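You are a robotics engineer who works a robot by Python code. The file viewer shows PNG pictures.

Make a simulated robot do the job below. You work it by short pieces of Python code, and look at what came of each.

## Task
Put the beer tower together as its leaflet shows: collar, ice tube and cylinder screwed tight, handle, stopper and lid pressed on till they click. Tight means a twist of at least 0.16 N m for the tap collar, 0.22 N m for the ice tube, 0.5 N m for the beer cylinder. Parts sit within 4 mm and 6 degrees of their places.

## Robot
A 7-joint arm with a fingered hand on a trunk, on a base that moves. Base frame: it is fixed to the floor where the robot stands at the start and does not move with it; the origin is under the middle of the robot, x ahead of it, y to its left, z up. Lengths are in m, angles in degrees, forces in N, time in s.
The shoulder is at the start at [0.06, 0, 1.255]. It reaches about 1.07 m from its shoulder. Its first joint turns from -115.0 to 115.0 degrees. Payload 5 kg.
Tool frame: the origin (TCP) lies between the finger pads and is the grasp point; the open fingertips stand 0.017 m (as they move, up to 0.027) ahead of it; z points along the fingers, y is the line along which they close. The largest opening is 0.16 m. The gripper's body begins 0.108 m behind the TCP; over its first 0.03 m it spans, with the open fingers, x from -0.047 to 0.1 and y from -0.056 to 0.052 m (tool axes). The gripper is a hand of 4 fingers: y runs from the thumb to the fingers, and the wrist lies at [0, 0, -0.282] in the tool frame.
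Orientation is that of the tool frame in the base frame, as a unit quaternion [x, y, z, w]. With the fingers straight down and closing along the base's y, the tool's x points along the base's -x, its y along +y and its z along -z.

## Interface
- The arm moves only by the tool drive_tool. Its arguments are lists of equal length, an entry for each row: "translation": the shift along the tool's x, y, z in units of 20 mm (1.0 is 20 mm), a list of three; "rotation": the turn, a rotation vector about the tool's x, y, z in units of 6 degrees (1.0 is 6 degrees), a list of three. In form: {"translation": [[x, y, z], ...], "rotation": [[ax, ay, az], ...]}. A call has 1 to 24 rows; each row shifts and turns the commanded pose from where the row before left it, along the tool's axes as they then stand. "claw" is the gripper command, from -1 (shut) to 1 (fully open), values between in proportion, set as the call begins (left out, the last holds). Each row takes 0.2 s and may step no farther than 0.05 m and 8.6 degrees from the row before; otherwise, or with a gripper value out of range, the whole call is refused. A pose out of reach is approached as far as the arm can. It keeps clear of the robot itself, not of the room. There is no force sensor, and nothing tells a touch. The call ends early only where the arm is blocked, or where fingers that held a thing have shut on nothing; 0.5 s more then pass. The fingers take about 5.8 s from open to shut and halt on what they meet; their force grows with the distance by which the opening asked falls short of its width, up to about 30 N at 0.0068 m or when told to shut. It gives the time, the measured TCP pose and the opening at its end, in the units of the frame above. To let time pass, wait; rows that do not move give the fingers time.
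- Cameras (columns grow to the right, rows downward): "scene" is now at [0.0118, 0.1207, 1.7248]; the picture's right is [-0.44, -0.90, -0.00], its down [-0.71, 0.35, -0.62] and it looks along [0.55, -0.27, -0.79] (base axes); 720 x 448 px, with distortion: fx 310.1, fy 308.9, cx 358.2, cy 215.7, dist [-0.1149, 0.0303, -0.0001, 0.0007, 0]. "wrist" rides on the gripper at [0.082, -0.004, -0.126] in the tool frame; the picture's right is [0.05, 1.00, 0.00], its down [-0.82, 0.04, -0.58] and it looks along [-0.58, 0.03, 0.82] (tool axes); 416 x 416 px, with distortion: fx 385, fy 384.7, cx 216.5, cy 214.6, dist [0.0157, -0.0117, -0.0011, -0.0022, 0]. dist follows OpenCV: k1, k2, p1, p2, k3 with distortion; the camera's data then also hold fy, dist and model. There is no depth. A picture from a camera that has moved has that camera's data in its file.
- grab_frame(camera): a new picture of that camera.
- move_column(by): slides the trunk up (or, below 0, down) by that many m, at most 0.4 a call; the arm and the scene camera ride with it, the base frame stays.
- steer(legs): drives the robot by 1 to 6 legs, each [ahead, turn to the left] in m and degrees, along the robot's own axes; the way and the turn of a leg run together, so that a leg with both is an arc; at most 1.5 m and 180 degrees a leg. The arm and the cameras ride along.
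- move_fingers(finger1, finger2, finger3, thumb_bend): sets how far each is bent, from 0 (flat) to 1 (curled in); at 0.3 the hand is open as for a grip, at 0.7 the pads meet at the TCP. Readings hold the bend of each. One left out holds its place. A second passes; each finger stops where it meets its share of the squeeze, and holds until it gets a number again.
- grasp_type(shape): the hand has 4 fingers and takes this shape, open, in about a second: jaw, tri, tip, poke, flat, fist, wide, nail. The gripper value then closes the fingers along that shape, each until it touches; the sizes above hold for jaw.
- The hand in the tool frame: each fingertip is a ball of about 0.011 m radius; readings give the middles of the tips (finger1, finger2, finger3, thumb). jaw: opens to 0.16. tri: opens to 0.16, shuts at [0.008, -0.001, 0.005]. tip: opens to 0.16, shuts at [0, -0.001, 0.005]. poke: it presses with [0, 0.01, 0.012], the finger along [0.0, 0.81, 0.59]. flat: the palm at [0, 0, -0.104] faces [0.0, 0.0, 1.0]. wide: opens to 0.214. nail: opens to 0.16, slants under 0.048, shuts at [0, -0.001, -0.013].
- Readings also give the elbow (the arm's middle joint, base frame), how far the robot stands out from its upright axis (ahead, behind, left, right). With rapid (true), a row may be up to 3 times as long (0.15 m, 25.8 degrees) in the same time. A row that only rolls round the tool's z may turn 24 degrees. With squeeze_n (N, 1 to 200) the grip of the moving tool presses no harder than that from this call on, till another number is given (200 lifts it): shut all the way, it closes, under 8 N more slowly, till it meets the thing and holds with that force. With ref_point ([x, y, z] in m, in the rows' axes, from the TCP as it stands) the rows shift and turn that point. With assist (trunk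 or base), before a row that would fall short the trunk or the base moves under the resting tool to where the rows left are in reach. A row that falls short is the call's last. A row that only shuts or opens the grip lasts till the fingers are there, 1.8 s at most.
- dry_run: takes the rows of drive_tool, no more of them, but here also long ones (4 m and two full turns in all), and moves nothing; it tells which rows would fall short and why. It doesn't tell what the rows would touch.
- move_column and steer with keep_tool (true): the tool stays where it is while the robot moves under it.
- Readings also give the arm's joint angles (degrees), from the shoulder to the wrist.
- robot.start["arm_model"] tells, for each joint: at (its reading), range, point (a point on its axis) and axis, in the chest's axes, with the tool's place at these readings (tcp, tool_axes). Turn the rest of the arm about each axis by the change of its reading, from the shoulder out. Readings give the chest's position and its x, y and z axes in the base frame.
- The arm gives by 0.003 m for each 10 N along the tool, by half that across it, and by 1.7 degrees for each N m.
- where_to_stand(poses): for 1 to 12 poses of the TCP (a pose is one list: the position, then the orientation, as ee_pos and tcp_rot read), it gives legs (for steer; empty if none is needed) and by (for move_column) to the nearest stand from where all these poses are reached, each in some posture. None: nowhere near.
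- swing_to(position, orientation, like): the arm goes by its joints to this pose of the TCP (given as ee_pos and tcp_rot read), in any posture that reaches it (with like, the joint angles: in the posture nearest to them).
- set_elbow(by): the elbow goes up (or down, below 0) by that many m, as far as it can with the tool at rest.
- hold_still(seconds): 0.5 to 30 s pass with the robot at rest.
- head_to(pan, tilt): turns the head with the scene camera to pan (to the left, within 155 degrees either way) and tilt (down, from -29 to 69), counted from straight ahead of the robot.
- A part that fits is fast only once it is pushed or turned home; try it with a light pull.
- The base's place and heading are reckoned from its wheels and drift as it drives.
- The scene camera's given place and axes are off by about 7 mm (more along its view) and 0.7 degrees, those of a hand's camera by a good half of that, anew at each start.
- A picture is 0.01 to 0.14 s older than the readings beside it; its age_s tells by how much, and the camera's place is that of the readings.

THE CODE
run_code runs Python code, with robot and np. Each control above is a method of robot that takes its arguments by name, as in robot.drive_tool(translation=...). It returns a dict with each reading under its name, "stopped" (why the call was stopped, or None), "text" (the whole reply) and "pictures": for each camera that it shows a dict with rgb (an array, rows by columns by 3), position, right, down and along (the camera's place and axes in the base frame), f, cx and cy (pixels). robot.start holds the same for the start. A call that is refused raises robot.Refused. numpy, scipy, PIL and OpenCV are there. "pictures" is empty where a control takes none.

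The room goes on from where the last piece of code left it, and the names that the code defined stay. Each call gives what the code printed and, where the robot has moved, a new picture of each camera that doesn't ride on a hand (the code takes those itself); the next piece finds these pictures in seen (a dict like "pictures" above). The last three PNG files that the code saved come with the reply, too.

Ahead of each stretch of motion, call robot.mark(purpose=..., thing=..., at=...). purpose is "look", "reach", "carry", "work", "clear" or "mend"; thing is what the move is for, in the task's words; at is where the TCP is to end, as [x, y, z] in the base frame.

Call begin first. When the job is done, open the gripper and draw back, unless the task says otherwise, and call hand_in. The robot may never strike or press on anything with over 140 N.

Request:
begin()

```text
The code runs in /workdir/runs/start0.
time: 0.0
ee_pos: [-0.0243, -0.464, 1.1736]
tcp_rot: [-0.001, 1.0, 0.0, 0.0]
gripper_width: 0.1601
shape: jaw
bend: [0.3, 0.3, 0.3, 0.3]
fingertips: [[0.0301, 0.0891, 0.0068], [0.0005, 0.0907, 0.0063], [-0.0304, 0.0903, 0.0068], [0.0006, -0.0923, 0.0044]]
joint angles: [54.8, 17.5, -52.7, 110.1, -3.6, 70.7, 136.1]
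elbow: [0.1138, -0.1305, 1.6175]
trunk travel left (down, up): [-0.864, 0.126]
robot x, y, heading: [0.0012, 0.0011, 0.2]
stands out: [0.302, 0.302, 0.345, 0.572]
chest position: [0.0007, -0.0001, 1.2552]
chest axes: [[1.0, 0.0, 0.0], [0.0, 1.0, 0.0001], [0.0, -0.0001, 1.0]]
head pan, tilt: [-26.4, 52.0]
at 0 s; pictures: scene
```

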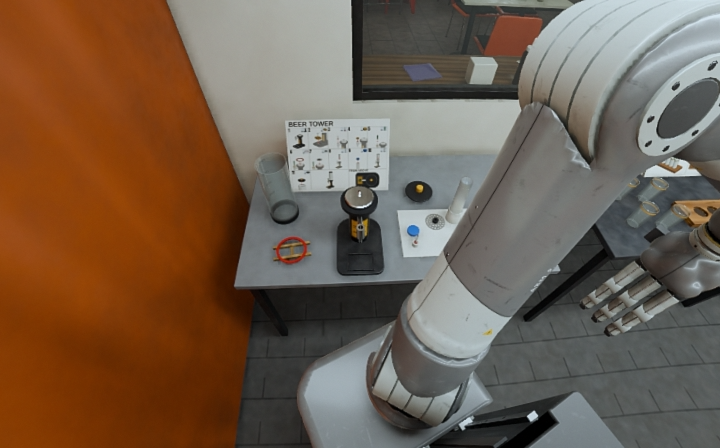

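```python
from PIL import Image
import cv2, json
s=robot.start
print({k:(v if k not in('pictures','text') else None) for k,v in s.items()})
p=s['pictures']['scene']
print({k:v for k,v in p.items() if k!='rgb'})
im=Image.fromarray(p['rgb'])
im.crop((230,100,500,300)).resize((1350,1000),Image.LANCZOS).save('a.png')
im.crop((275,110,400,200)).resize((1250,900),Image.LANCZOS).save('b.png')
w=robot.grab_frame(camera='wrist')
Image.fromarray(w['pictures']['wrist']['rgb']).save('c.png')
print({k:v for k,v in w['pictures']['wrist'].items() if k!='rgb'})
```

```text
{'stopped': None, 'text': None, 'time': 0.0, 'ee_pos': [-0.0243, -0.464, 1.1736], 'tcp_rot': [-0.001, 1.0, 0.0, 0.0], 'gripper_width': 0.1601, 'shape': 'jaw', 'bend': [0.3, 0.3, 0.3, 0.3], 'fingertips': [[0.0301, 0.0891, 0.0068], [0.0005, 0.0907, 0.0063], [-0.0304, 0.0903, 0.0068], [0.0006, -0.0923, 0.0044]], 'joint angles': [54.8, 17.5, -52.7, 110.1, -3.6, 70.7, 136.1], 'elbow': [0.1138, -0.1305, 1.6175], 'trunk travel left (down, up)': [-0.864, 0.126], 'robot x, y, heading': [0.0012, 0.0011, 0.2], 'stands out': [0.302, 0.302, 0.345, 0.572], 'chest position': [0.0007, -0.0001, 1.2552], 'chest axes': [[1.0, 0.0, 0.0], [0.0, 1.0, 0.0001], [0.0, -0.0001, 1.0]], 'head pan, tilt': [-26.4, 52.0], 'pictures': None, 'arm_model': {'at': [54.79, 17.46, -52.75, 110.05, -3.56, 70.72, 136.11], 'range': [[-112.0, 112.0], [-18.0, 155.0], [-147.0, 147.0], [2.0, 147.0], [-164.0, 164.0], [-164.0, 164.0], [-172.0, 172.0]], 'point': [[0.06, 0.0001, -0.0999], [0.06, 0.0001, 0.0001], [0.0801, -0.0284, 0.1108], [0.1144, -0.1315, 0.3619], [0.0715, -0.2527, 0.3323], [-0.024, -0.4639, 0.1993], [-0.0241, -0.4639, 0.1293]], 'axis': [[0.0, -0.0001, -1.0], [0.8171, 0.5765, 0.0], [0.173, -0.2451, 0.9539], [0.9323, -0.2714, -0.2389], [-0.3576, -0.7902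, -0.4977], [0.6241, -0.6003, -0.5002], [-0.0001, -0.0001, -1.0]], 'slides': [False, False, False, False, False, False, False], 'tcp': [-0.0241, -0.4639, -0.0825], 'tool_axes': [[-1.0, 0.0, 0.0001], [0.0, 1.0, -0.0001], [-0.0001, -0.0001, -1.0]]}}
{'position': array([0.0118, 0.1207, 1.7248]), 'right': array([-4.448e-01, -8.956e-01, -1.000e-04]), 'down': array([-0.7058,  0.3506, -0.6156]), 'along': array([ 0.5514, -0.2738, -0.788 ]), 'f': 310.1, 'cx': 358.2, 'cy': 215.7, 'fy': 308.9, 'dist': array([-1.149e-01,  3.030e-02, -1.000e-04,  7.000e-04,  0.000e+00]), 'model': 'radial', 'age_s': 0.024}
{'position': array([-0.1056, -0.4695,  1.2976]), 'right': array([-5.050e-02,  9.988e-01, -5.000e-04]), 'down': array([0.8153, 0.0415, 0.5775]), 'along': array([ 0.5769,  0.0288, -0.8163]), 'f': 385.0, 'cx': 216.5, 'cy': 214.6, 'fy': 384.7, 'dist': array([ 0.0157, -0.0117, -0.0011, -0.0022,  0.    ]), 'model': 'radial', 'age_s': 0.039}
at 0 s; pictures: a.png, b.png, c.png
```

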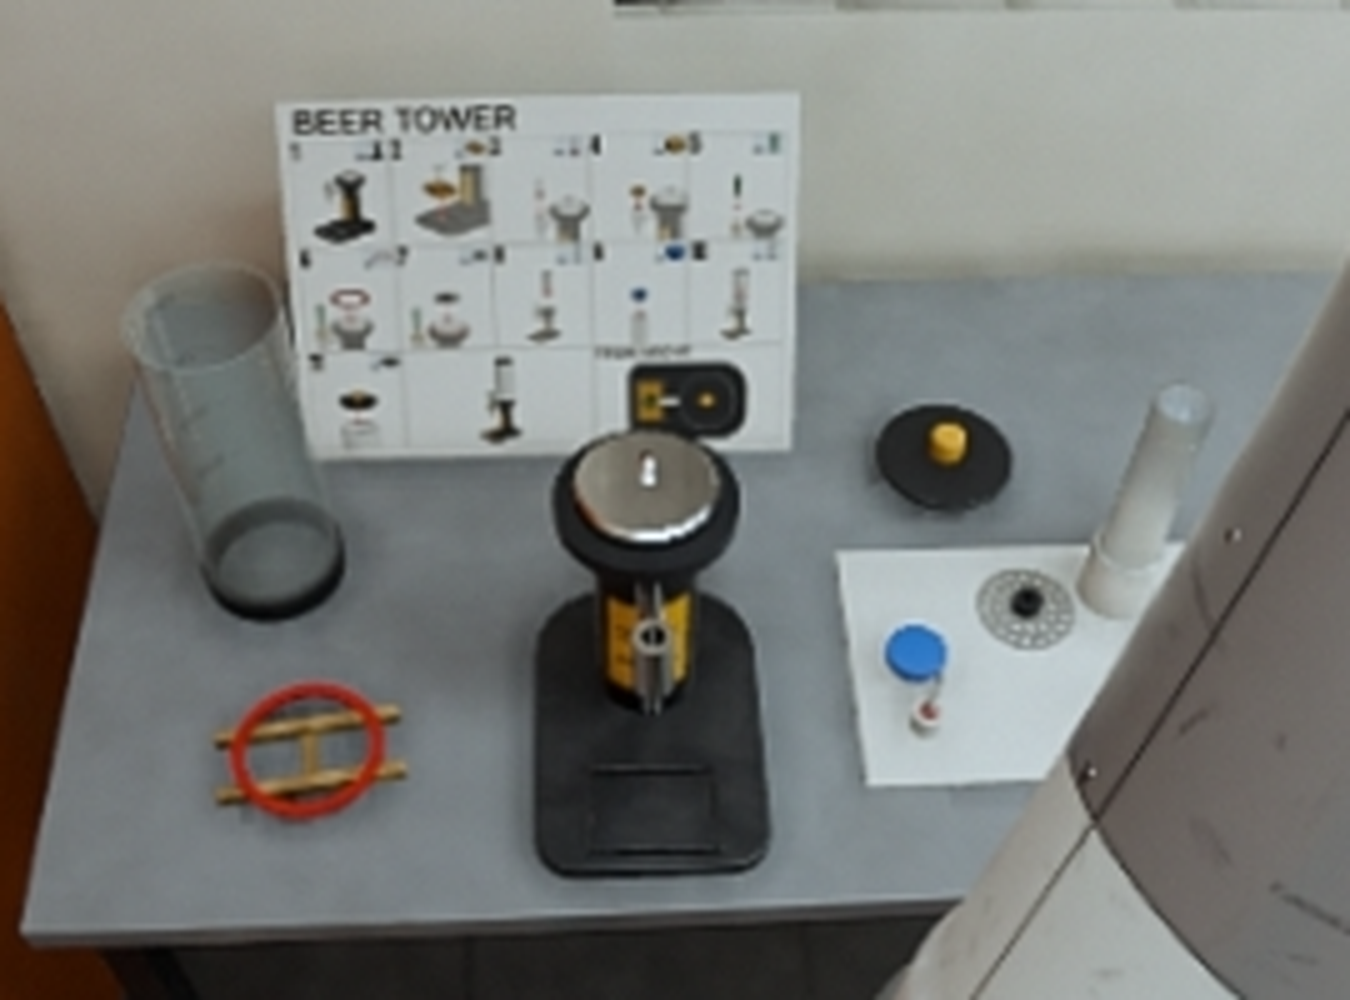

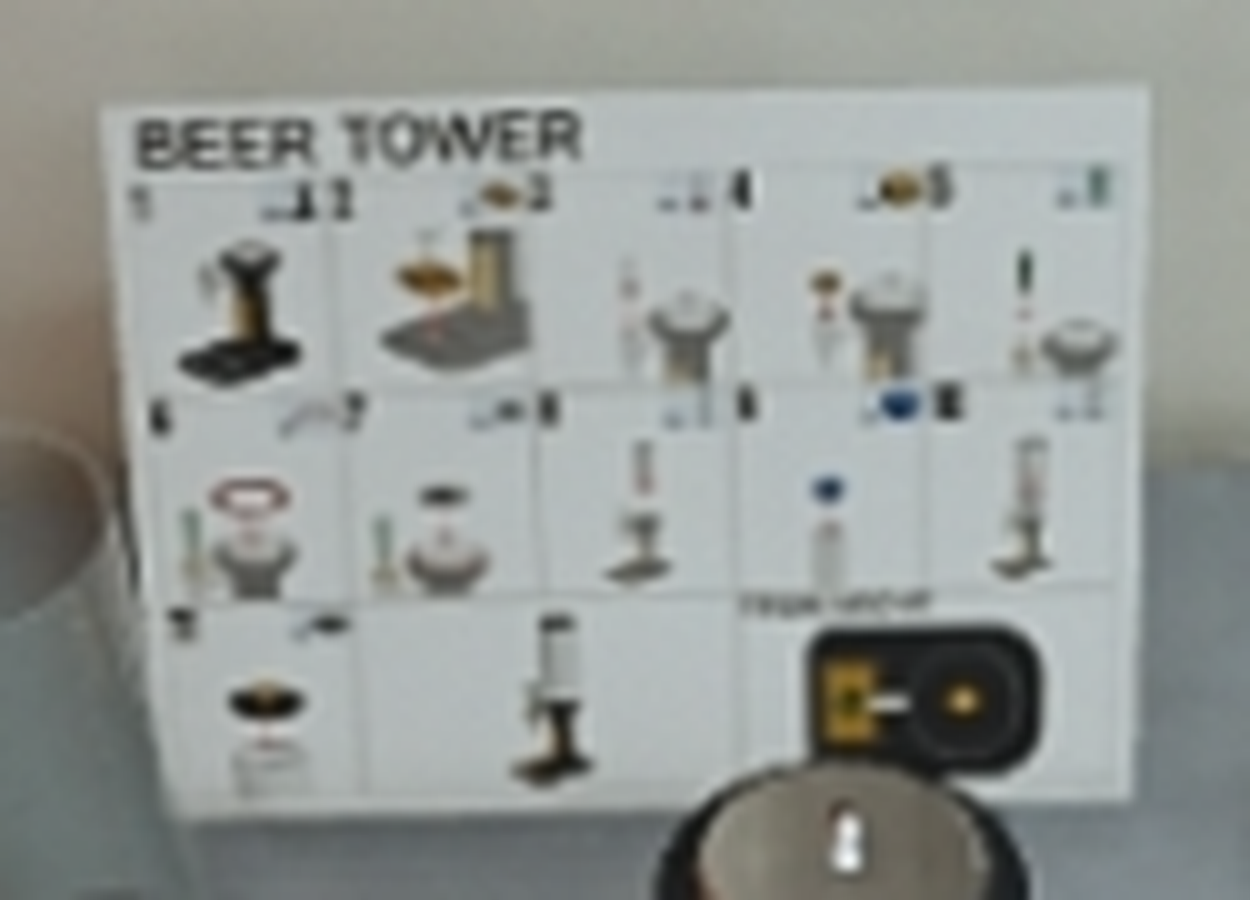

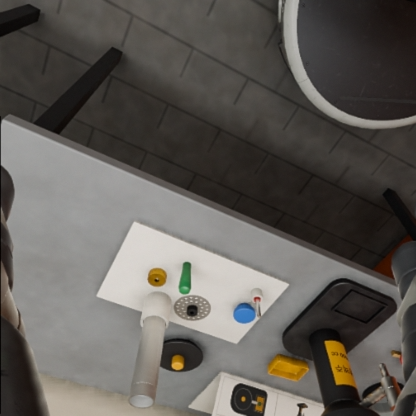

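```python
from scipy.spatial.transform import Rotation as Rot, Slerp
from scipy.optimize import least_squares
np.set_printoptions(precision=4,suppress=True,linewidth=160)
def KM(p): return np.array([[p['f'],0,p['cx']],[0,p['fy'],p['cy']],[0,0,1.]])
def Rc(p): return np.stack([p['right'],p['down'],p['along']],1)
def ray(p,uv):
    x=cv2.undistortPointsIter(np.array([[uv]],float),KM(p),np.array(p['dist']),None,None,(3,100,1e-9))[0,0]
    d=Rc(p)@np.array([x[0],x[1],1]); return np.array(p['position']),d/np.linalg.norm(d)
def proj(p,X):
    X=np.atleast_2d(np.array(X,float)); Xc=(X-p['position'])@Rc(p)
    return cv2.projectPoints(Xc,np.zeros(3),np.zeros(3),KM(p),np.array(p['dist']))[0][:,0]
def onz(p,uv,z):
    o,d=ray(p,uv); return o+d*(z-o[2])/d[2]
def tri(obs):
    A=np.zeros((3,3));b=np.zeros(3);rs=[]
    for p,uv in obs:
        o,d=ray(p,uv);M=np.eye(3)-np.outer(d,d);A+=M;b+=M@o;rs.append((o,M))
    X=np.linalg.solve(A,b); return X,[round(float(np.linalg.norm(M@(X-o))),4) for o,M in rs]
from PIL import ImageDraw
def zoom(p,box,k,name,grid=10,pts=None):
    im=Image.fromarray(p['rgb']).crop(box); im=im.resize((im.width*k,im.height*k),Image.BICUBIC)
    d=ImageDraw.Draw(im)
    if grid:
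        for x in range((box[0]//grid+1)*grid,box[2],grid):
            X=(x-box[0]+.5)*k; d.line([(X,0),(X,8)],fill=(255,0,255)); d.text((X-8,9),str(x),fill=(255,0,255))
            for y in range((box[1]//grid+1)*grid,box[3],grid):
                Y=(y-box[1]+.5)*k; d.ellipse([X-1,Y-1,X+1,Y+1],fill=(255,0,255))
        for y in range((box[1]//grid+1)*grid,box[3],grid):
            Y=(y-box[1]+.5)*k; d.line([(0,Y),(8,Y)],fill=(255,0,255)); d.text((10,Y-5),str(y),fill=(255,0,255))
    if pts is not None:
        for u,v in proj(p,pts):
            X=(u-box[0]+.5)*k;Y=(v-box[1]+.5)*k; d.ellipse([X-1.5,Y-1.5,X+1.5,Y+1.5],fill=(0,255,0))
    im.save(name)
S0=s['pictures']['scene']; W0=w['pictures']['wrist']
zoom(W0,(80,200,300,416),5,'a.png'); zoom(W0,(220,250,416,416),6,'b.png'); zoom(S0,(320,165,490,290),8,'c.png')
```

```text
at 0 s; pictures: a.png, b.png, c.png
```

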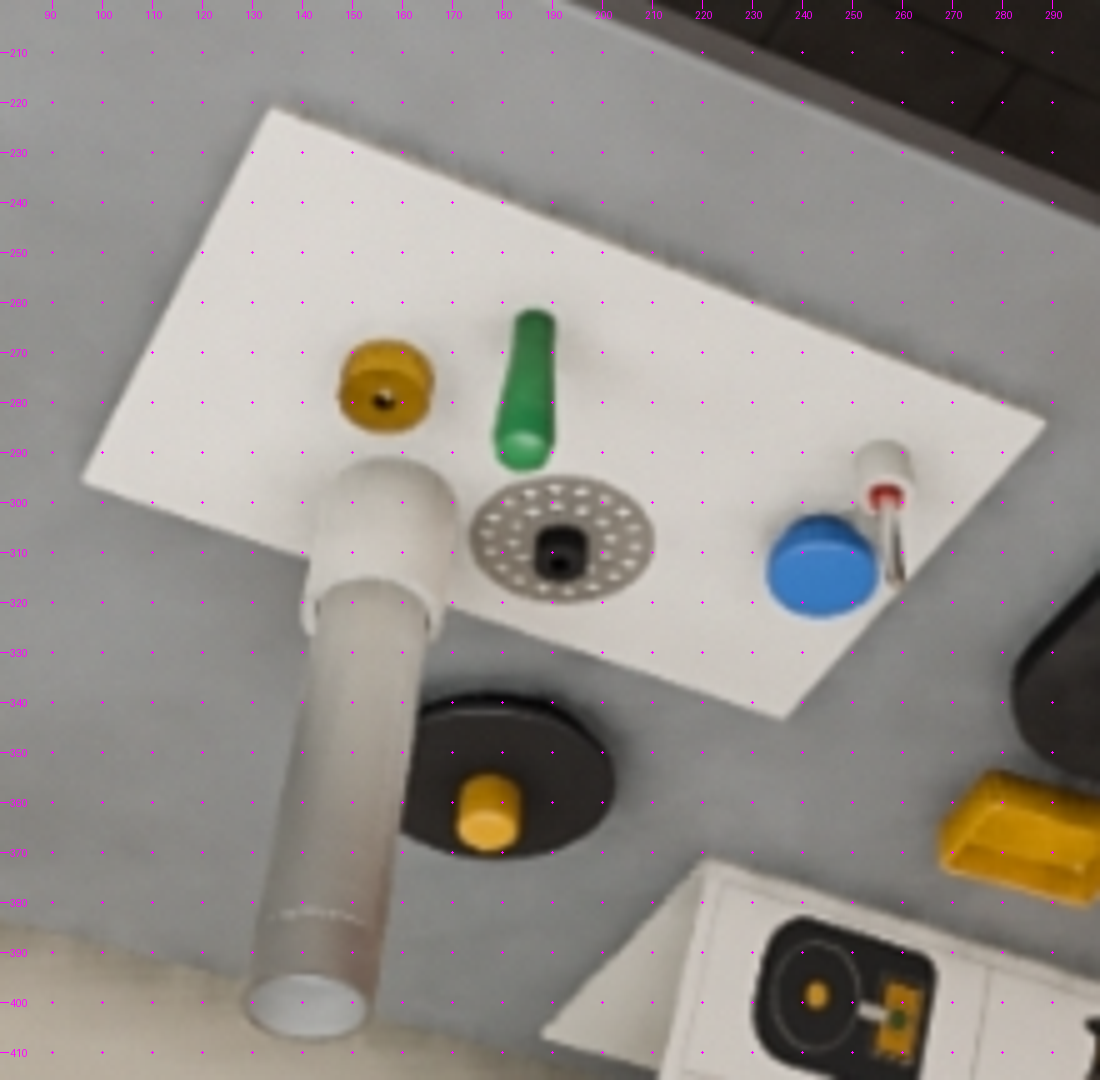

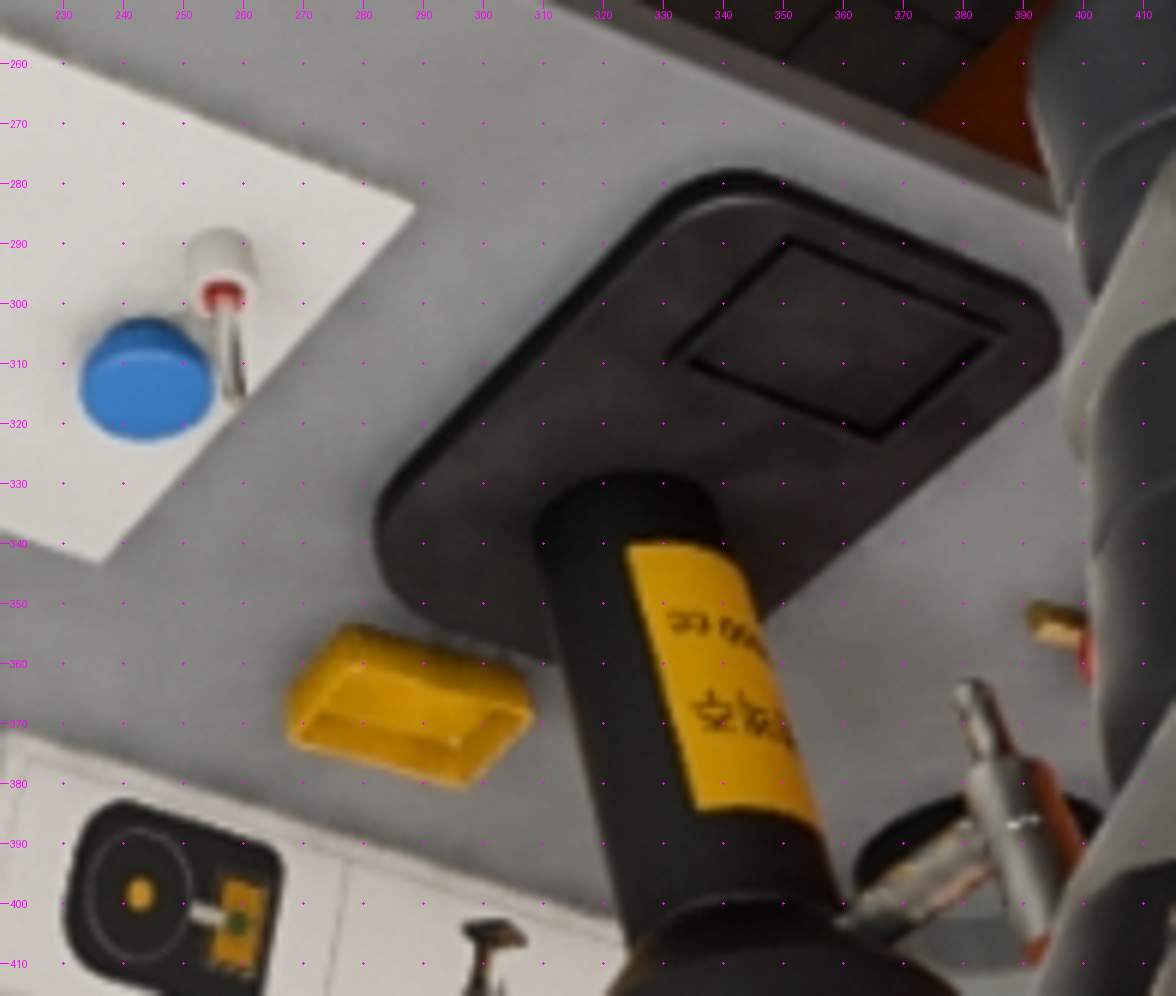

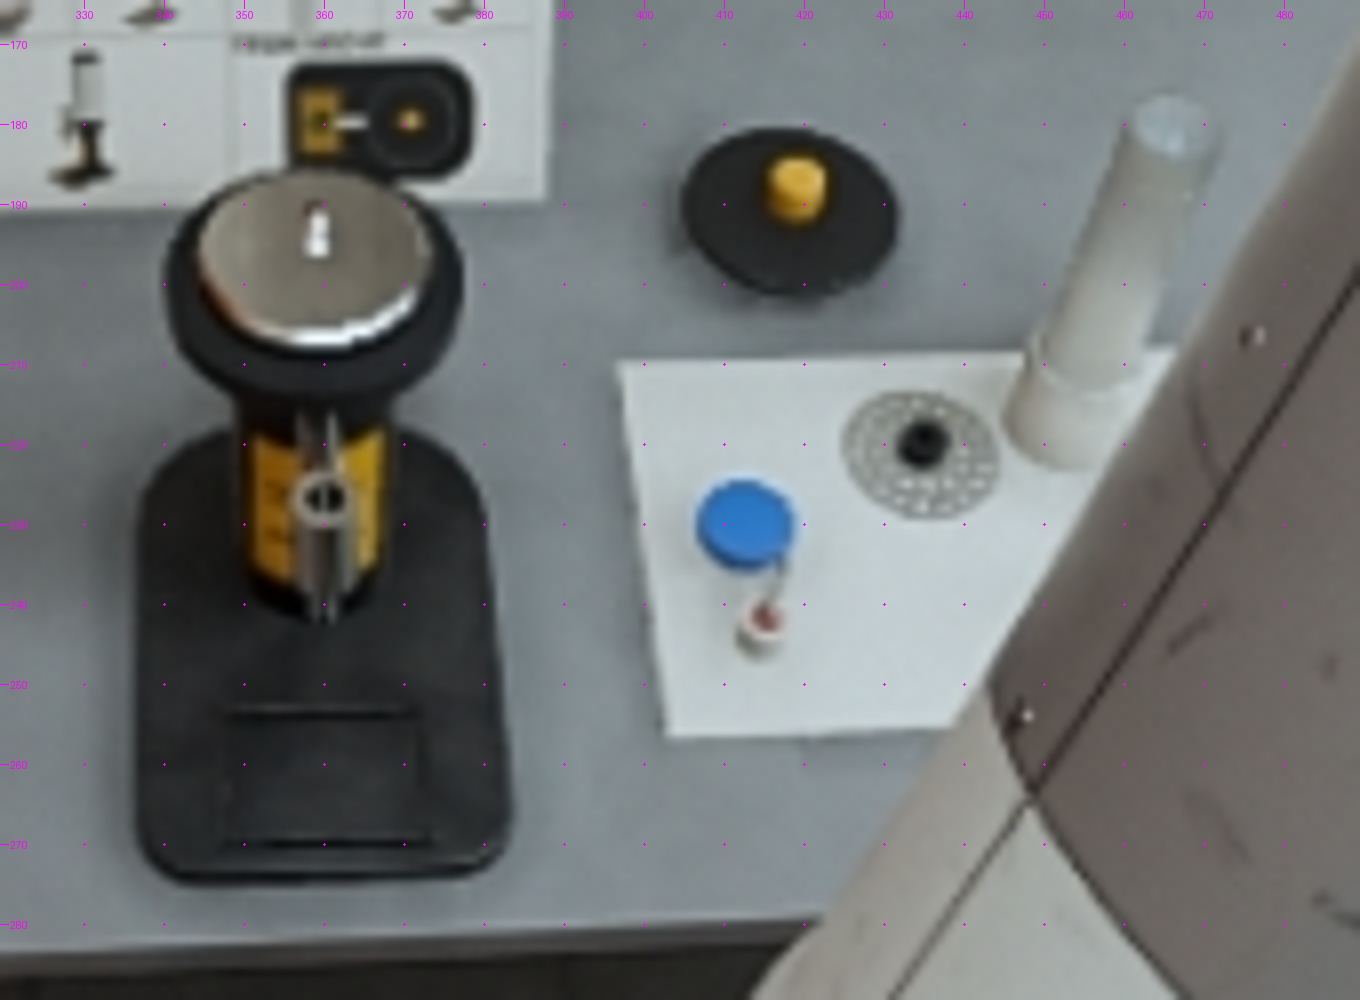

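```python
P={'matNL':((402.8,256.6),(288.8,284.2)),'matFL':((396.8,209.7),(236.3,343.5)),
'stopper':((412.7,229.5),(243.8,315)),'strknob':((435.3,219),(191.5,311.5)),'strdisc':((434.6,221.4),(192,307.5)),'lidknob':((419.2,186.7),(177.2,365.5)),
'tubetop':((466,181),(141,401)),'pisttop':((417.3,234),(259,316)),'pistred':((415.2,241.8),(256.6,299)),
'leafBR':((387.6,189.5),(220.5,371)),'recNR':((373.5,269.7),(351,288.7)),'recFR':((372,253.2),(331,309)),'recNL':((346.7,270),(387.5,304)),'recFL':((347,253.6),(366,323)),
'spout':((360,242),(381,363.5))}
for k,(a,b) in P.items(): print(k,*tri([(S0,a),(W0,b)]))
```

```text
matNL [ 0.4645 -0.2894  0.7277] [0.002, 0.002]
matFL [ 0.6663 -0.3831  0.7294] [0.0008, 0.0008]
stopper [ 0.5407 -0.3779  0.7492] [0.0011, 0.0011]
strknob [ 0.547  -0.4909  0.7407] [0.0005, 0.0005]
strdisc [ 0.5456 -0.4896  0.7293] [0.0009, 0.0009]
lidknob [ 0.7133 -0.52    0.7604] [0.0012, 0.0012]
tubetop [ 0.5267 -0.5623  0.9493] [0.0022, 0.0022]
pisttop [ 0.4888 -0.3565  0.7963] [0.0007, 0.0007]
pistred [ 0.4885 -0.3559  0.7497] [0.0018, 0.0018]
leafBR [ 0.7913 -0.4123  0.7203] [0.0025, 0.0025]
recNR [ 0.46   -0.163   0.7385] [0.002, 0.002]
recFR [ 0.5231 -0.1904  0.7388] [0.002, 0.002]
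recNL [ 0.4995 -0.076   0.7412] [0.0013, 0.0013]
recFL [ 0.5598 -0.1057  0.7431] [0.0016, 0.0016]
spout [ 0.5089 -0.1334  0.8756] [0.0035, 0.0035]
at 0 s; pictures: none, as the robot has not moved
```

```python
# average several frames at rest for less grain
def grab(cam,n=4):
    ps=[robot.grab_frame(camera=cam)['pictures'][cam] for i in range(n)]
    p=dict(ps[-1]); p['rgb']=np.clip(np.mean([q['rgb'].astype(float) for q in ps],0)+.5,0,255).astype(np.uint8)
    p['sd']=float(np.std(ps[0]['rgb'].astype(float)-ps[-1]['rgb']))
    return p
S1=grab('scene'); print(S1['sd'],S1['position'])
zoom(S1,(228,110,400,300),6,'a.png')
zoom(S1,(560,200,720,350),6,'b.png')
zoom(W0,(0,0,416,416),2,'c.png',grid=0)
print(w.keys())
```

```text
1.0788299065655471 [0.0118 0.1207 1.7248]
dict_keys(['stopped', 'text', 'taken', 'pictures'])
at 0 s; pictures: a.png, b.png, c.png
```

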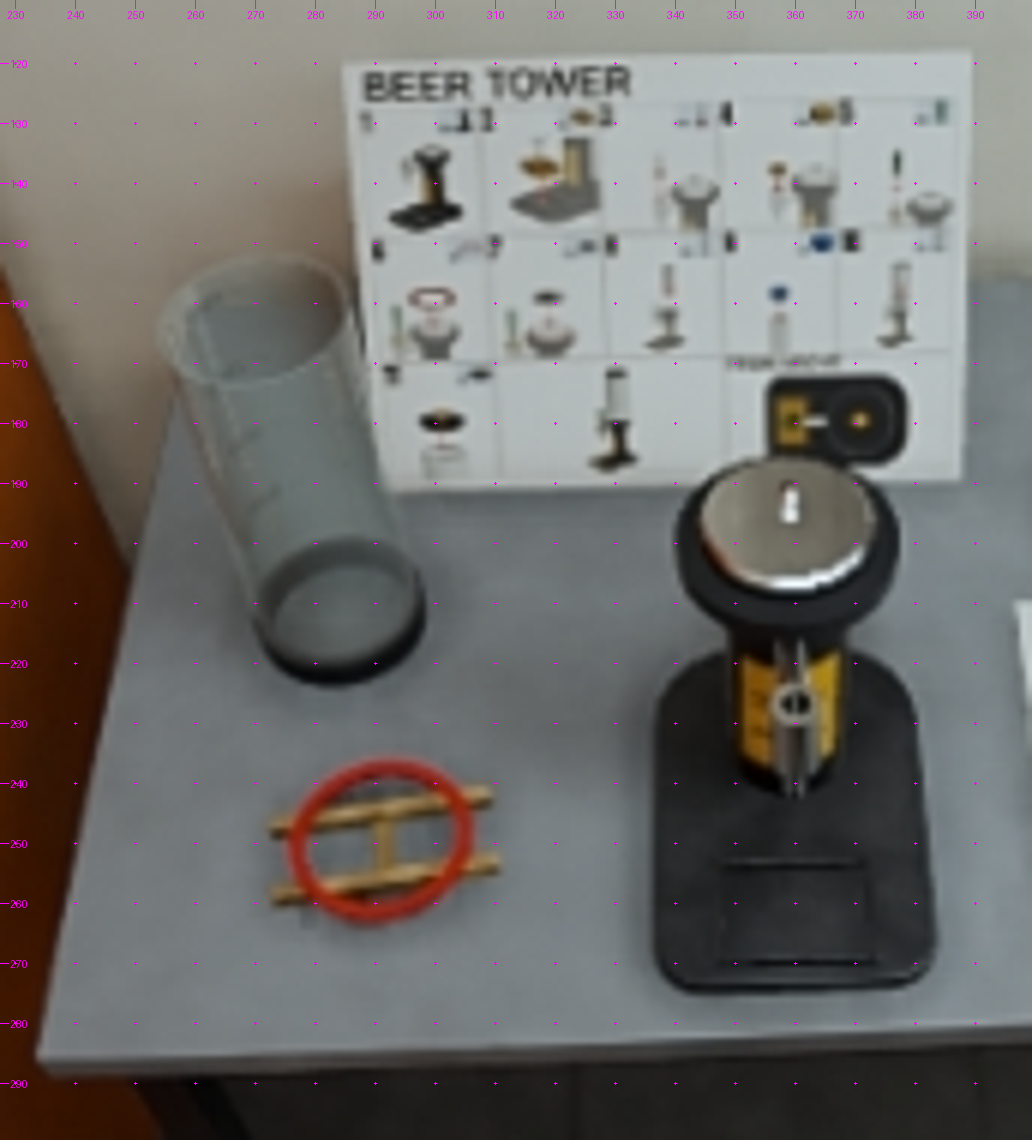

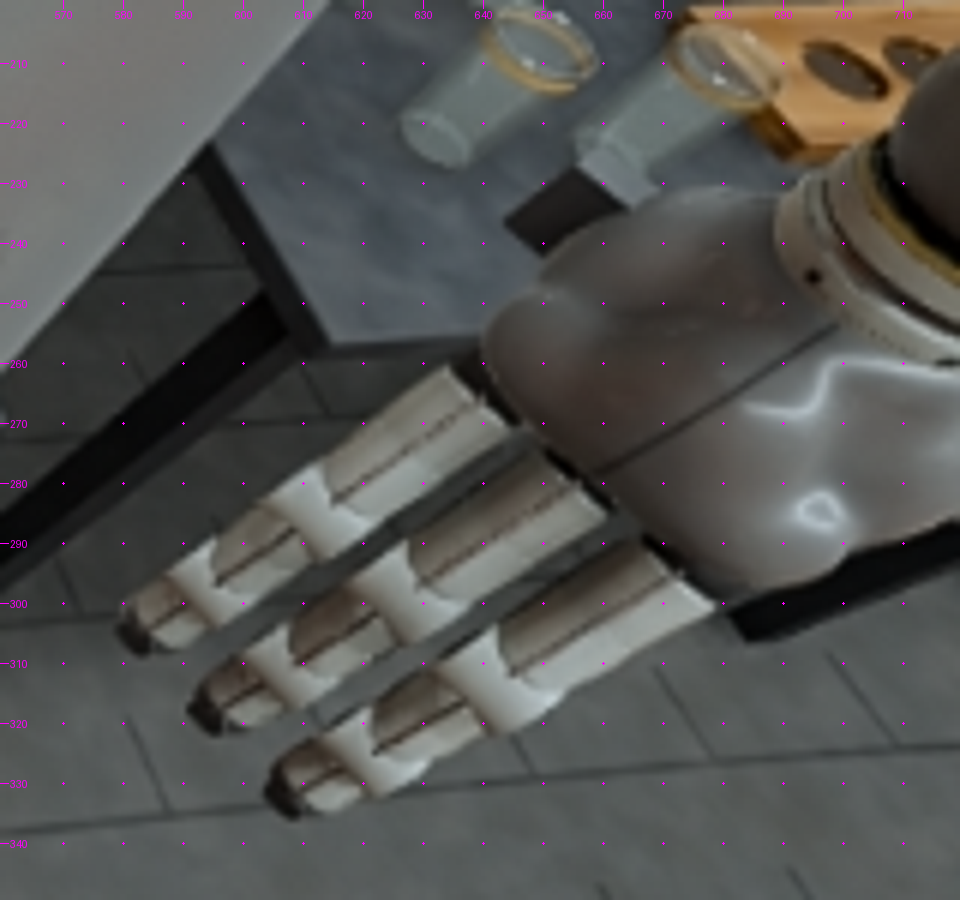

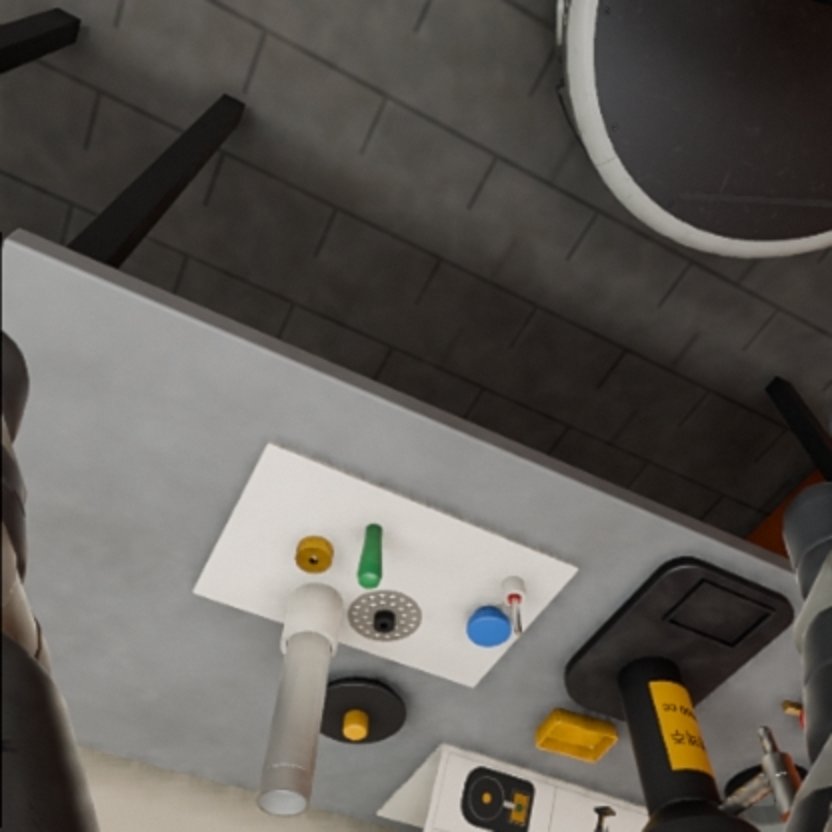

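```python
ZT=0.727
a=onz(S1,(234,285.5),ZT); b=onz(S1,(420,278.8),ZT); c=onz(W0,(8,114),ZT); d=onz(W0,(395,285),ZT)
print(a,b,c,d, np.degrees(np.arctan2(*(a-b)[[0,1]])), np.degrees(np.arctan2(*(d-c)[[0,1]])))
TH=np.radians(-25); U=np.array([np.cos(TH),np.sin(TH),0]); V=np.array([-np.sin(TH),np.cos(TH),0]); Z=np.array([0,0,1.])
RT=np.stack([U,V,Z],1)
def T(X): return np.array(X)@RT
def B(x): return RT@np.array(x,float)
print('table',T(a),T(b),T(c),T(d))
for k,(a,b) in P.items(): print(k,T(tri([(S0,a),(W0,b)])[0]))
def vert(p,base,uv):
    o,d=ray(p,uv); t=np.dot(base[:2]-o[:2],d[:2])/np.dot(d[:2],d[:2]); return o+t*d
for k,uv,z in [('cylbase',(284,213),ZT),('ring',(291,250),ZT+.02),('ringL',(275.5,251.5),ZT+.02),('ringR',(306.5,248),ZT+.02),('leafBL',(291,191.5),ZT),('tableback',(395,155),ZT)]:
    print(k,T(onz(S1,uv,z)))
cb=onz(S1,(284,213),ZT); ct=vert(S1,cb,(270,162.7)); print('cyltop',T(ct),T(onz(S1,(253.7,164),ct[2])),T(onz(S1,(286.5,160),ct[2])))
for k,uv,z in [('collar',(157,275),ZT),('handle',(186.5,264),ZT),('cup',(157,303),ZT),('tray1',(279,359),ZT+.02),('tray2',(267,372.5),ZT+.02),('tray3',(297,381),ZT+.02),('tray4',(309,368),ZT+.02),('tray1b',(278,353.5),ZT),('col',(324,338),.74)]:
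    print(k,T(onz(W0,uv,z)))
col=onz(W0,(324,338),.74); t=vert(S1,col,(359,195.7)); print('top',T(t),T(onz(S1,(344.3,195.7),t[2])),T(onz(S1,(373.5,195.7),t[2])))
print('tap',T(vert(S1,np.array([.509,-.1334,0]),(360,226.7))))
print('leaftop',[T(onz(S1,(389,118),z)) for z in(.9,.95,1.0)],[T(onz(S1,(284.5,120),z)) for z in(.9,.95,1.0)])
AM=s['arm_model']
def fk(q,chest=np.array([0,0,1.2552]),full=False):
    Rr=np.eye(3);t=np.zeros(3);pts=[];axs=[]
    for i in range(7):
        p=np.array(AM['point'][i]);ax=np.array(AM['axis'][i]);ax/=np.linalg.norm(ax)
        pts.append(Rr@p+t+chest);axs.append(Rr@ax)
        Ri=Rot.from_rotvec(ax*np.radians(q[i]-AM['at'][i])).as_matrix()
        t=t+Rr@(p-Ri@p);Rr=Rr@Ri
    pos=Rr@np.array(AM['tcp'])+t+chest;Rt=Rr@np.array(AM['tool_axes']).T
    return (pos,Rt,pts,axs) if full else (pos,Rt)
print(fk([0]*7,full=True))
```

```text
[0.6236 0.3087 0.727 ] [ 0.3569 -0.2955  0.727 ] [ 0.1264 -0.7757  0.727 ] [ 0.4586 -0.0684  0.727 ] 23.815364391648174 25.15734469301429
table [0.4347 0.5433 0.727 ] [ 0.4484 -0.1169  0.727 ] [ 0.4424 -0.6496  0.727 ] [0.4445 0.1319 0.727 ]
matNL [ 0.5433 -0.066   0.7277]
matFL [ 0.7658 -0.0657  0.7294]
stopper [ 0.6497 -0.114   0.7492]
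strknob [ 0.7032 -0.2137  0.7407]
strdisc [ 0.7013 -0.2131  0.7293]
lidknob [ 0.8662 -0.1698  0.7604]
tubetop [ 0.7149 -0.287   0.9493]
pisttop [ 0.5937 -0.1165  0.7963]
pistred [ 0.5931 -0.1161  0.7497]
leafBR [ 0.8914 -0.0392  0.7203]
recNR [0.4858 0.0467 0.7385]
recFR [0.5545 0.0485 0.7388]
recNL [0.4848 0.1423 0.7412]
recFL [0.552  0.1408 0.7431]
spout [0.5176 0.0942 0.8756]
cylbase [0.7608 0.4021 0.727 ]
ring [0.5676 0.3487 0.747 ]
ringL [0.5621 0.406  0.747 ]
ringR [0.5753 0.2915 0.747 ]
leafBL [0.8812 0.3862 0.727 ]
tableback [ 1.1101 -0.0926  0.727 ]
cyltop [0.7618 0.3992 1.0056] [0.7576 0.4557 1.0056] [0.7735 0.3431 1.0056]
collar [ 0.6501 -0.318   0.727 ]
handle [ 0.5946 -0.2778  0.727 ]
cup [ 0.7274 -0.2854  0.727 ]
tray1 [0.7503 0.0413 0.747 ]
tray2 [0.8107 0.0457 0.747 ]
tray3 [0.8067 0.1324 0.747 ]
tray4 [0.7468 0.1261 0.747 ]
tray1b [0.7562 0.0454 0.727 ]
col [0.6428 0.0948 0.74  ]
top [0.6428 0.095  0.9579] [0.644  0.1436 0.9579] [0.6416 0.047  0.9579]
tap [0.5177 0.0952 0.9552]
leaftop [array([ 1.1675, -0.0556,  0.9   ]), array([ 1.0943, -0.0453,  0.95  ]), array([ 1.0211, -0.035 ,  1.    ])] [array([1.1679, 0.4209, 0.9   ]), array([1.0946, 0.4024, 0.95  ]), array([1.0214, 0.3838, 1.    ])]
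(array([0.0599, 0.0002, 2.317 ]), array([[-0.0001, -1.    ,  0.0001],
       [ 1.    , -0.0001,  0.0002],
       [-0.0002,  0.0001,  1.    ]]), [array([0.06  , 0.0001, 1.1553]), array([0.06  , 0.0001, 1.2553]), array([0.0601, 0.0001, 1.3714]), array([0.0996, 0.0001, 1.6421]), array([0.06  , 0.0001, 1.768 ]), array([0.06  , 0.0002, 2.0352]), array([0.0599, 0.0002, 2.1052])], [array([ 0.    , -0.0001, -1.    ]), array([ 0.0001,  1.    , -0.    ]), array([0.0001, 0.0001, 1.    ]), array([ 0.    ,  1.    , -0.0002]), array([0.0002, 0.0001, 1.    ]), array([0.   , 0.866, 0.5  ]), array([0.0001, 0.0002, 1.    ])])
at 0 s; pictures: none, as the robot has not moved
```

```python
def show(r,keys=('stopped','time','ee_pos','tcp_rot','gripper_width','bend','joint angles','elbow','robot x, y, heading','chest position')):
    print({k:r.get(k) for k in keys}); print('T pos',T(r['ee_pos']))
robot.mark(purpose='reach',thing='drip tray',at=B([0.778,0.075,0.745]).tolist())
r=robot.steer(legs=[[0.12,-25]]); show(r); print(r['pictures'].keys())
r=robot.head_to(pan=-4,tilt=52); show(r)
S2=grab('scene'); W1=grab('wrist'); print(S2['position'],T(S2['position']))
zoom(W1,(0,0,416,416),2,'a.png',grid=0)
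```

```text
{'stopped': None, 'time': 1.7, 'ee_pos': [-0.1039, -0.4333, 1.1724], 'tcp_rot': [0.219, 0.976, 0.0, 0.0], 'gripper_width': 0.1601, 'bend': [0.3, 0.3, 0.3, 0.3], 'joint angles': [54.8, 17.5, -52.8, 110.0, -3.5, 70.7, 136.1], 'elbow': [0.1612, -0.1912, 1.6161], 'robot x, y, heading': [0.1177, -0.0232, -25.6], 'chest position': [0.1172, -0.0242, 1.2559]}
T pos [ 0.089  -0.4366  1.1724]
dict_keys([])
{'stopped': None, 'time': 2.9, 'ee_pos': [-0.1035, -0.4335, 1.1724], 'tcp_rot': [0.219, 0.976, 0.0, 0.0], 'gripper_width': 0.1601, 'bend': [0.3, 0.3, 0.3, 0.3], 'joint angles': [54.8, 17.5, -52.8, 110.0, -3.5, 70.7, 136.1], 'elbow': [0.1612, -0.1912, 1.6161], 'robot x, y, heading': [0.1175, -0.0231, -25.6], 'chest position': [0.1173, -0.0243, 1.2559]}
T pos [ 0.0894 -0.4366  1.1724]
[0.1996 0.1027 1.7248] [0.1375 0.1774 1.7248]
at 3 s; pictures: scene, a.png
```

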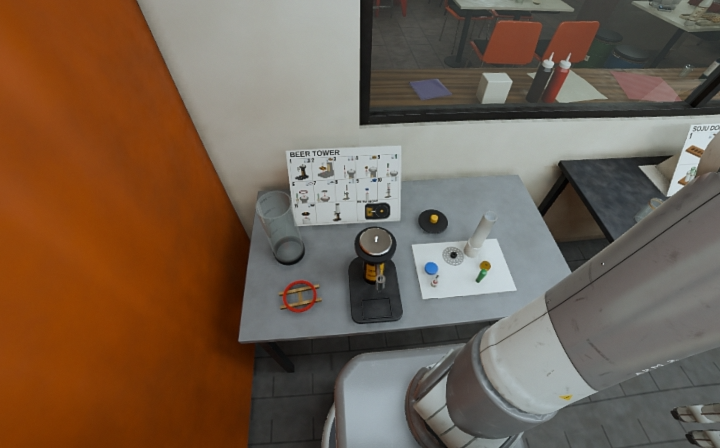

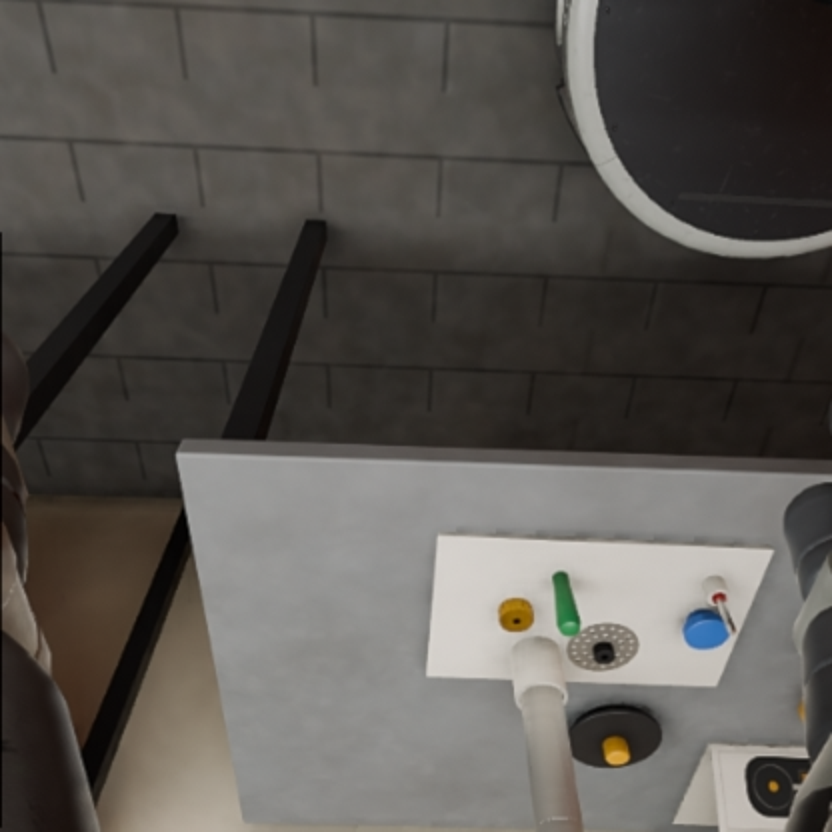

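```python
def ORI(psi,th=0,roll=0):
    p=np.radians(psi); x=-np.array([np.cos(p),np.sin(p),0]); z=np.array([0,0,-1.]); y=np.cross(z,x)
    return np.stack([x,y,z],1)@Rot.from_euler('y',-th,degrees=True).as_matrix()@Rot.from_euler('x',roll,degrees=True).as_matrix()
# everything below is in the table frame
def meas(r): return T(r['ee_pos']), RT.T@Rot.from_quat(r['tcp_rot']).as_matrix()
last=r
CMD=[meas(r)[0].copy(),ORI(-0.4)]
def plan(wps,start=None,step=0.04,rstep=7.5,blend=0.04,ease=True):
    """wps: list of (pos,R); returns poses along a corner-rounded path"""
    p0,R0=start or CMD
    ps=[np.array(p0,float)]+[np.array(w[0],float) for w in wps]; Rs=[R0]+[w[1] for w in wps]
    cost=[max(np.linalg.norm(ps[i+1]-ps[i])/step,np.degrees(Rot.from_matrix(Rs[i].T@Rs[i+1]).magnitude())/rstep,1e-3) for i in range(len(wps))]
    tt=np.r_[0,np.cumsum(cost)]; sl=Slerp(tt,Rot.from_matrix(Rs)); PS=np.array(ps)
    lin=lambda t: np.array([np.interp(t,tt,PS[:,k]) for k in range(3)])
    def pos(t):
        for i in range(1,len(tt)-1):
            a=min(cost[i-1]*min(.5,blend/max(np.linalg.norm(ps[i]-ps[i-1]),1e-6)),cost[i-1]/2); b=min(cost[i]*min(.5,blend/max(np.linalg.norm(ps[i+1]-ps[i]),1e-6)),cost[i]/2)
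            if tt[i]-a<t<tt[i]+b:
                s_=(t-tt[i]+a)/(a+b); return (1-s_)**2*lin(tt[i]-a)+2*s_*(1-s_)*ps[i]+s_**2*lin(tt[i]+b)
        return lin(t)
    if ease and tt[-1]>2.5:
        n=int(np.ceil(tt[-1]-1e-6))+1; wts=np.ones(n); wts[0]=wts[-1]=.5
    else:
        n=max(1,int(np.ceil(tt[-1]-1e-6))); wts=np.ones(n)
    ts=np.minimum(np.cumsum(wts)/wts.sum()*tt[-1],tt[-1])
    return [(pos(t),sl(t).as_matrix()) for t in ts]
def rows(poses,start=None):
    p,R=start or CMD; tr=[];ro=[]
    for q,S in poses:
        tr.append((R.T@(q-p)/0.02).tolist()); ro.append((np.degrees(Rot.from_matrix(R.T@S).as_rotvec())/6).tolist()); p,R=q,S
    return tr,ro
LOG=[]
def rep(r):
    global last; last=r
    p,R=meas(r); e=np.degrees(Rot.from_matrix(R@CMD[1].T).as_rotvec())
    print('t',r['time'],'stop',r['stopped'],'pos',p,'err mm',np.round((p-CMD[0])*1000,1),'rot err',np.round(e,2),'w',r['gripper_width'],'q',r['joint angles'],'elbow',T(r['elbow']),'chest z',r['chest position'][2])
    LOG.append((r['time'],CMD[0].copy(),CMD[1].copy(),{k:v for k,v in r.items() if k!='pictures'}))
def run(poses,**kw):
    for i in range(0,len(poses),24):
        ch=poses[i:i+24]; tr,ro=rows(ch)
        r=robot.drive_tool(translation=tr,rotation=ro,**kw)
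        CMD[0],CMD[1]=ch[-1][0].copy(),ch[-1][1].copy()
        rep(r)
        if r['stopped']: print(r['text']); break
    return r
def go(wps,step=0.04,rstep=7.5,blend=0.04,**kw): return run(plan(wps,step=step,rstep=rstep,blend=blend),**kw)
def dry(wps):
    tr,ro=rows([(np.array(w[0],float),w[1]) for w in wps]); print(robot.dry_run(translation=tr,rotation=ro)['text'])
def mark(purpose,thing,at): robot.mark(purpose=purpose,thing=thing,at=[round(float(x),4) for x in B(at)])
print(meas(r),CMD)
dry([((0.56,-0.12,1.10),ORI(40,15)),((0.778,-0.0,0.87),ORI(90,23)),((0.778,0.06,0.748),ORI(90,23)),((0.778,-0.04,0.85),ORI(90,23)),((0.52,-0.04,0.85),ORI(90,23)),((0.52,0.07,0.76),ORI(90,23))])
```

```text
(array([ 0.0894, -0.4366,  1.1724]), array([[-1.    ,  0.0051,  0.    ],
       [ 0.0051,  1.    ,  0.    ],
       [ 0.    ,  0.    , -1.    ]])) [array([ 0.0894, -0.4366,  1.1724]), array([[-1.   ,  0.007,  0.   ],
       [ 0.007,  1.   ,  0.   ],
       [ 0.   ,  0.   , -1.   ]])]
every row is in reach
fingertips at the last pose, as now bent (base frame): [[0.409, -0.141, 0.742], [0.42, -0.116, 0.754], [0.432, -0.091, 0.766], [0.585, -0.194, 0.757]]
at 3 s; pictures: scene
```

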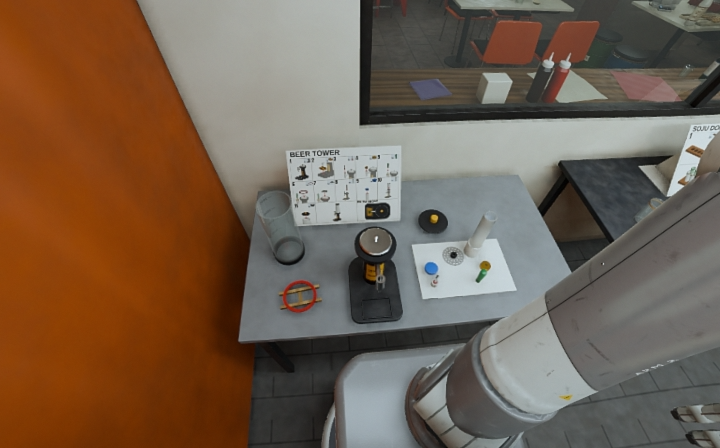

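```python
mark('reach','drip tray',(0.778,0.06,0.748))
r=go([((0.55,-0.12,1.07),ORI(38,16))],step=0.048)
PICS={}
def snap(name,k=2,f='a.png',n=3):
    p=grab('wrist',n); p['cmd']=(CMD[0].copy(),CMD[1].copy()); p['meas']=meas(last); p['r']={k_:v for k_,v in last.items() if k_!='pictures'}; PICS[name]=p
    Image.fromarray(p['rgb']).save(name+'.bmp')
    if f: zoom(p,(0,0,416,416),k,f,grid=20)
    return p
w2=snap('w2',3)
Image.fromarray(w2['rgb']).rotate(180).resize((1248,1248),Image.LANCZOS).save('b.png')
```

```text
t 6.5 stop None pos [ 0.5509 -0.1209  1.0699] err mm [ 0.9 -0.9 -0.1] rot err [-0.17 -0.07 -0.15] w 0.1601 q [11.4, 9.5, -21.1, 134.1, 21.8, 41.6, 162.5] elbow [ 0.2719 -0.0077  1.6314] chest z 1.2559
at 7 s; pictures: scene, a.png, b.png
```

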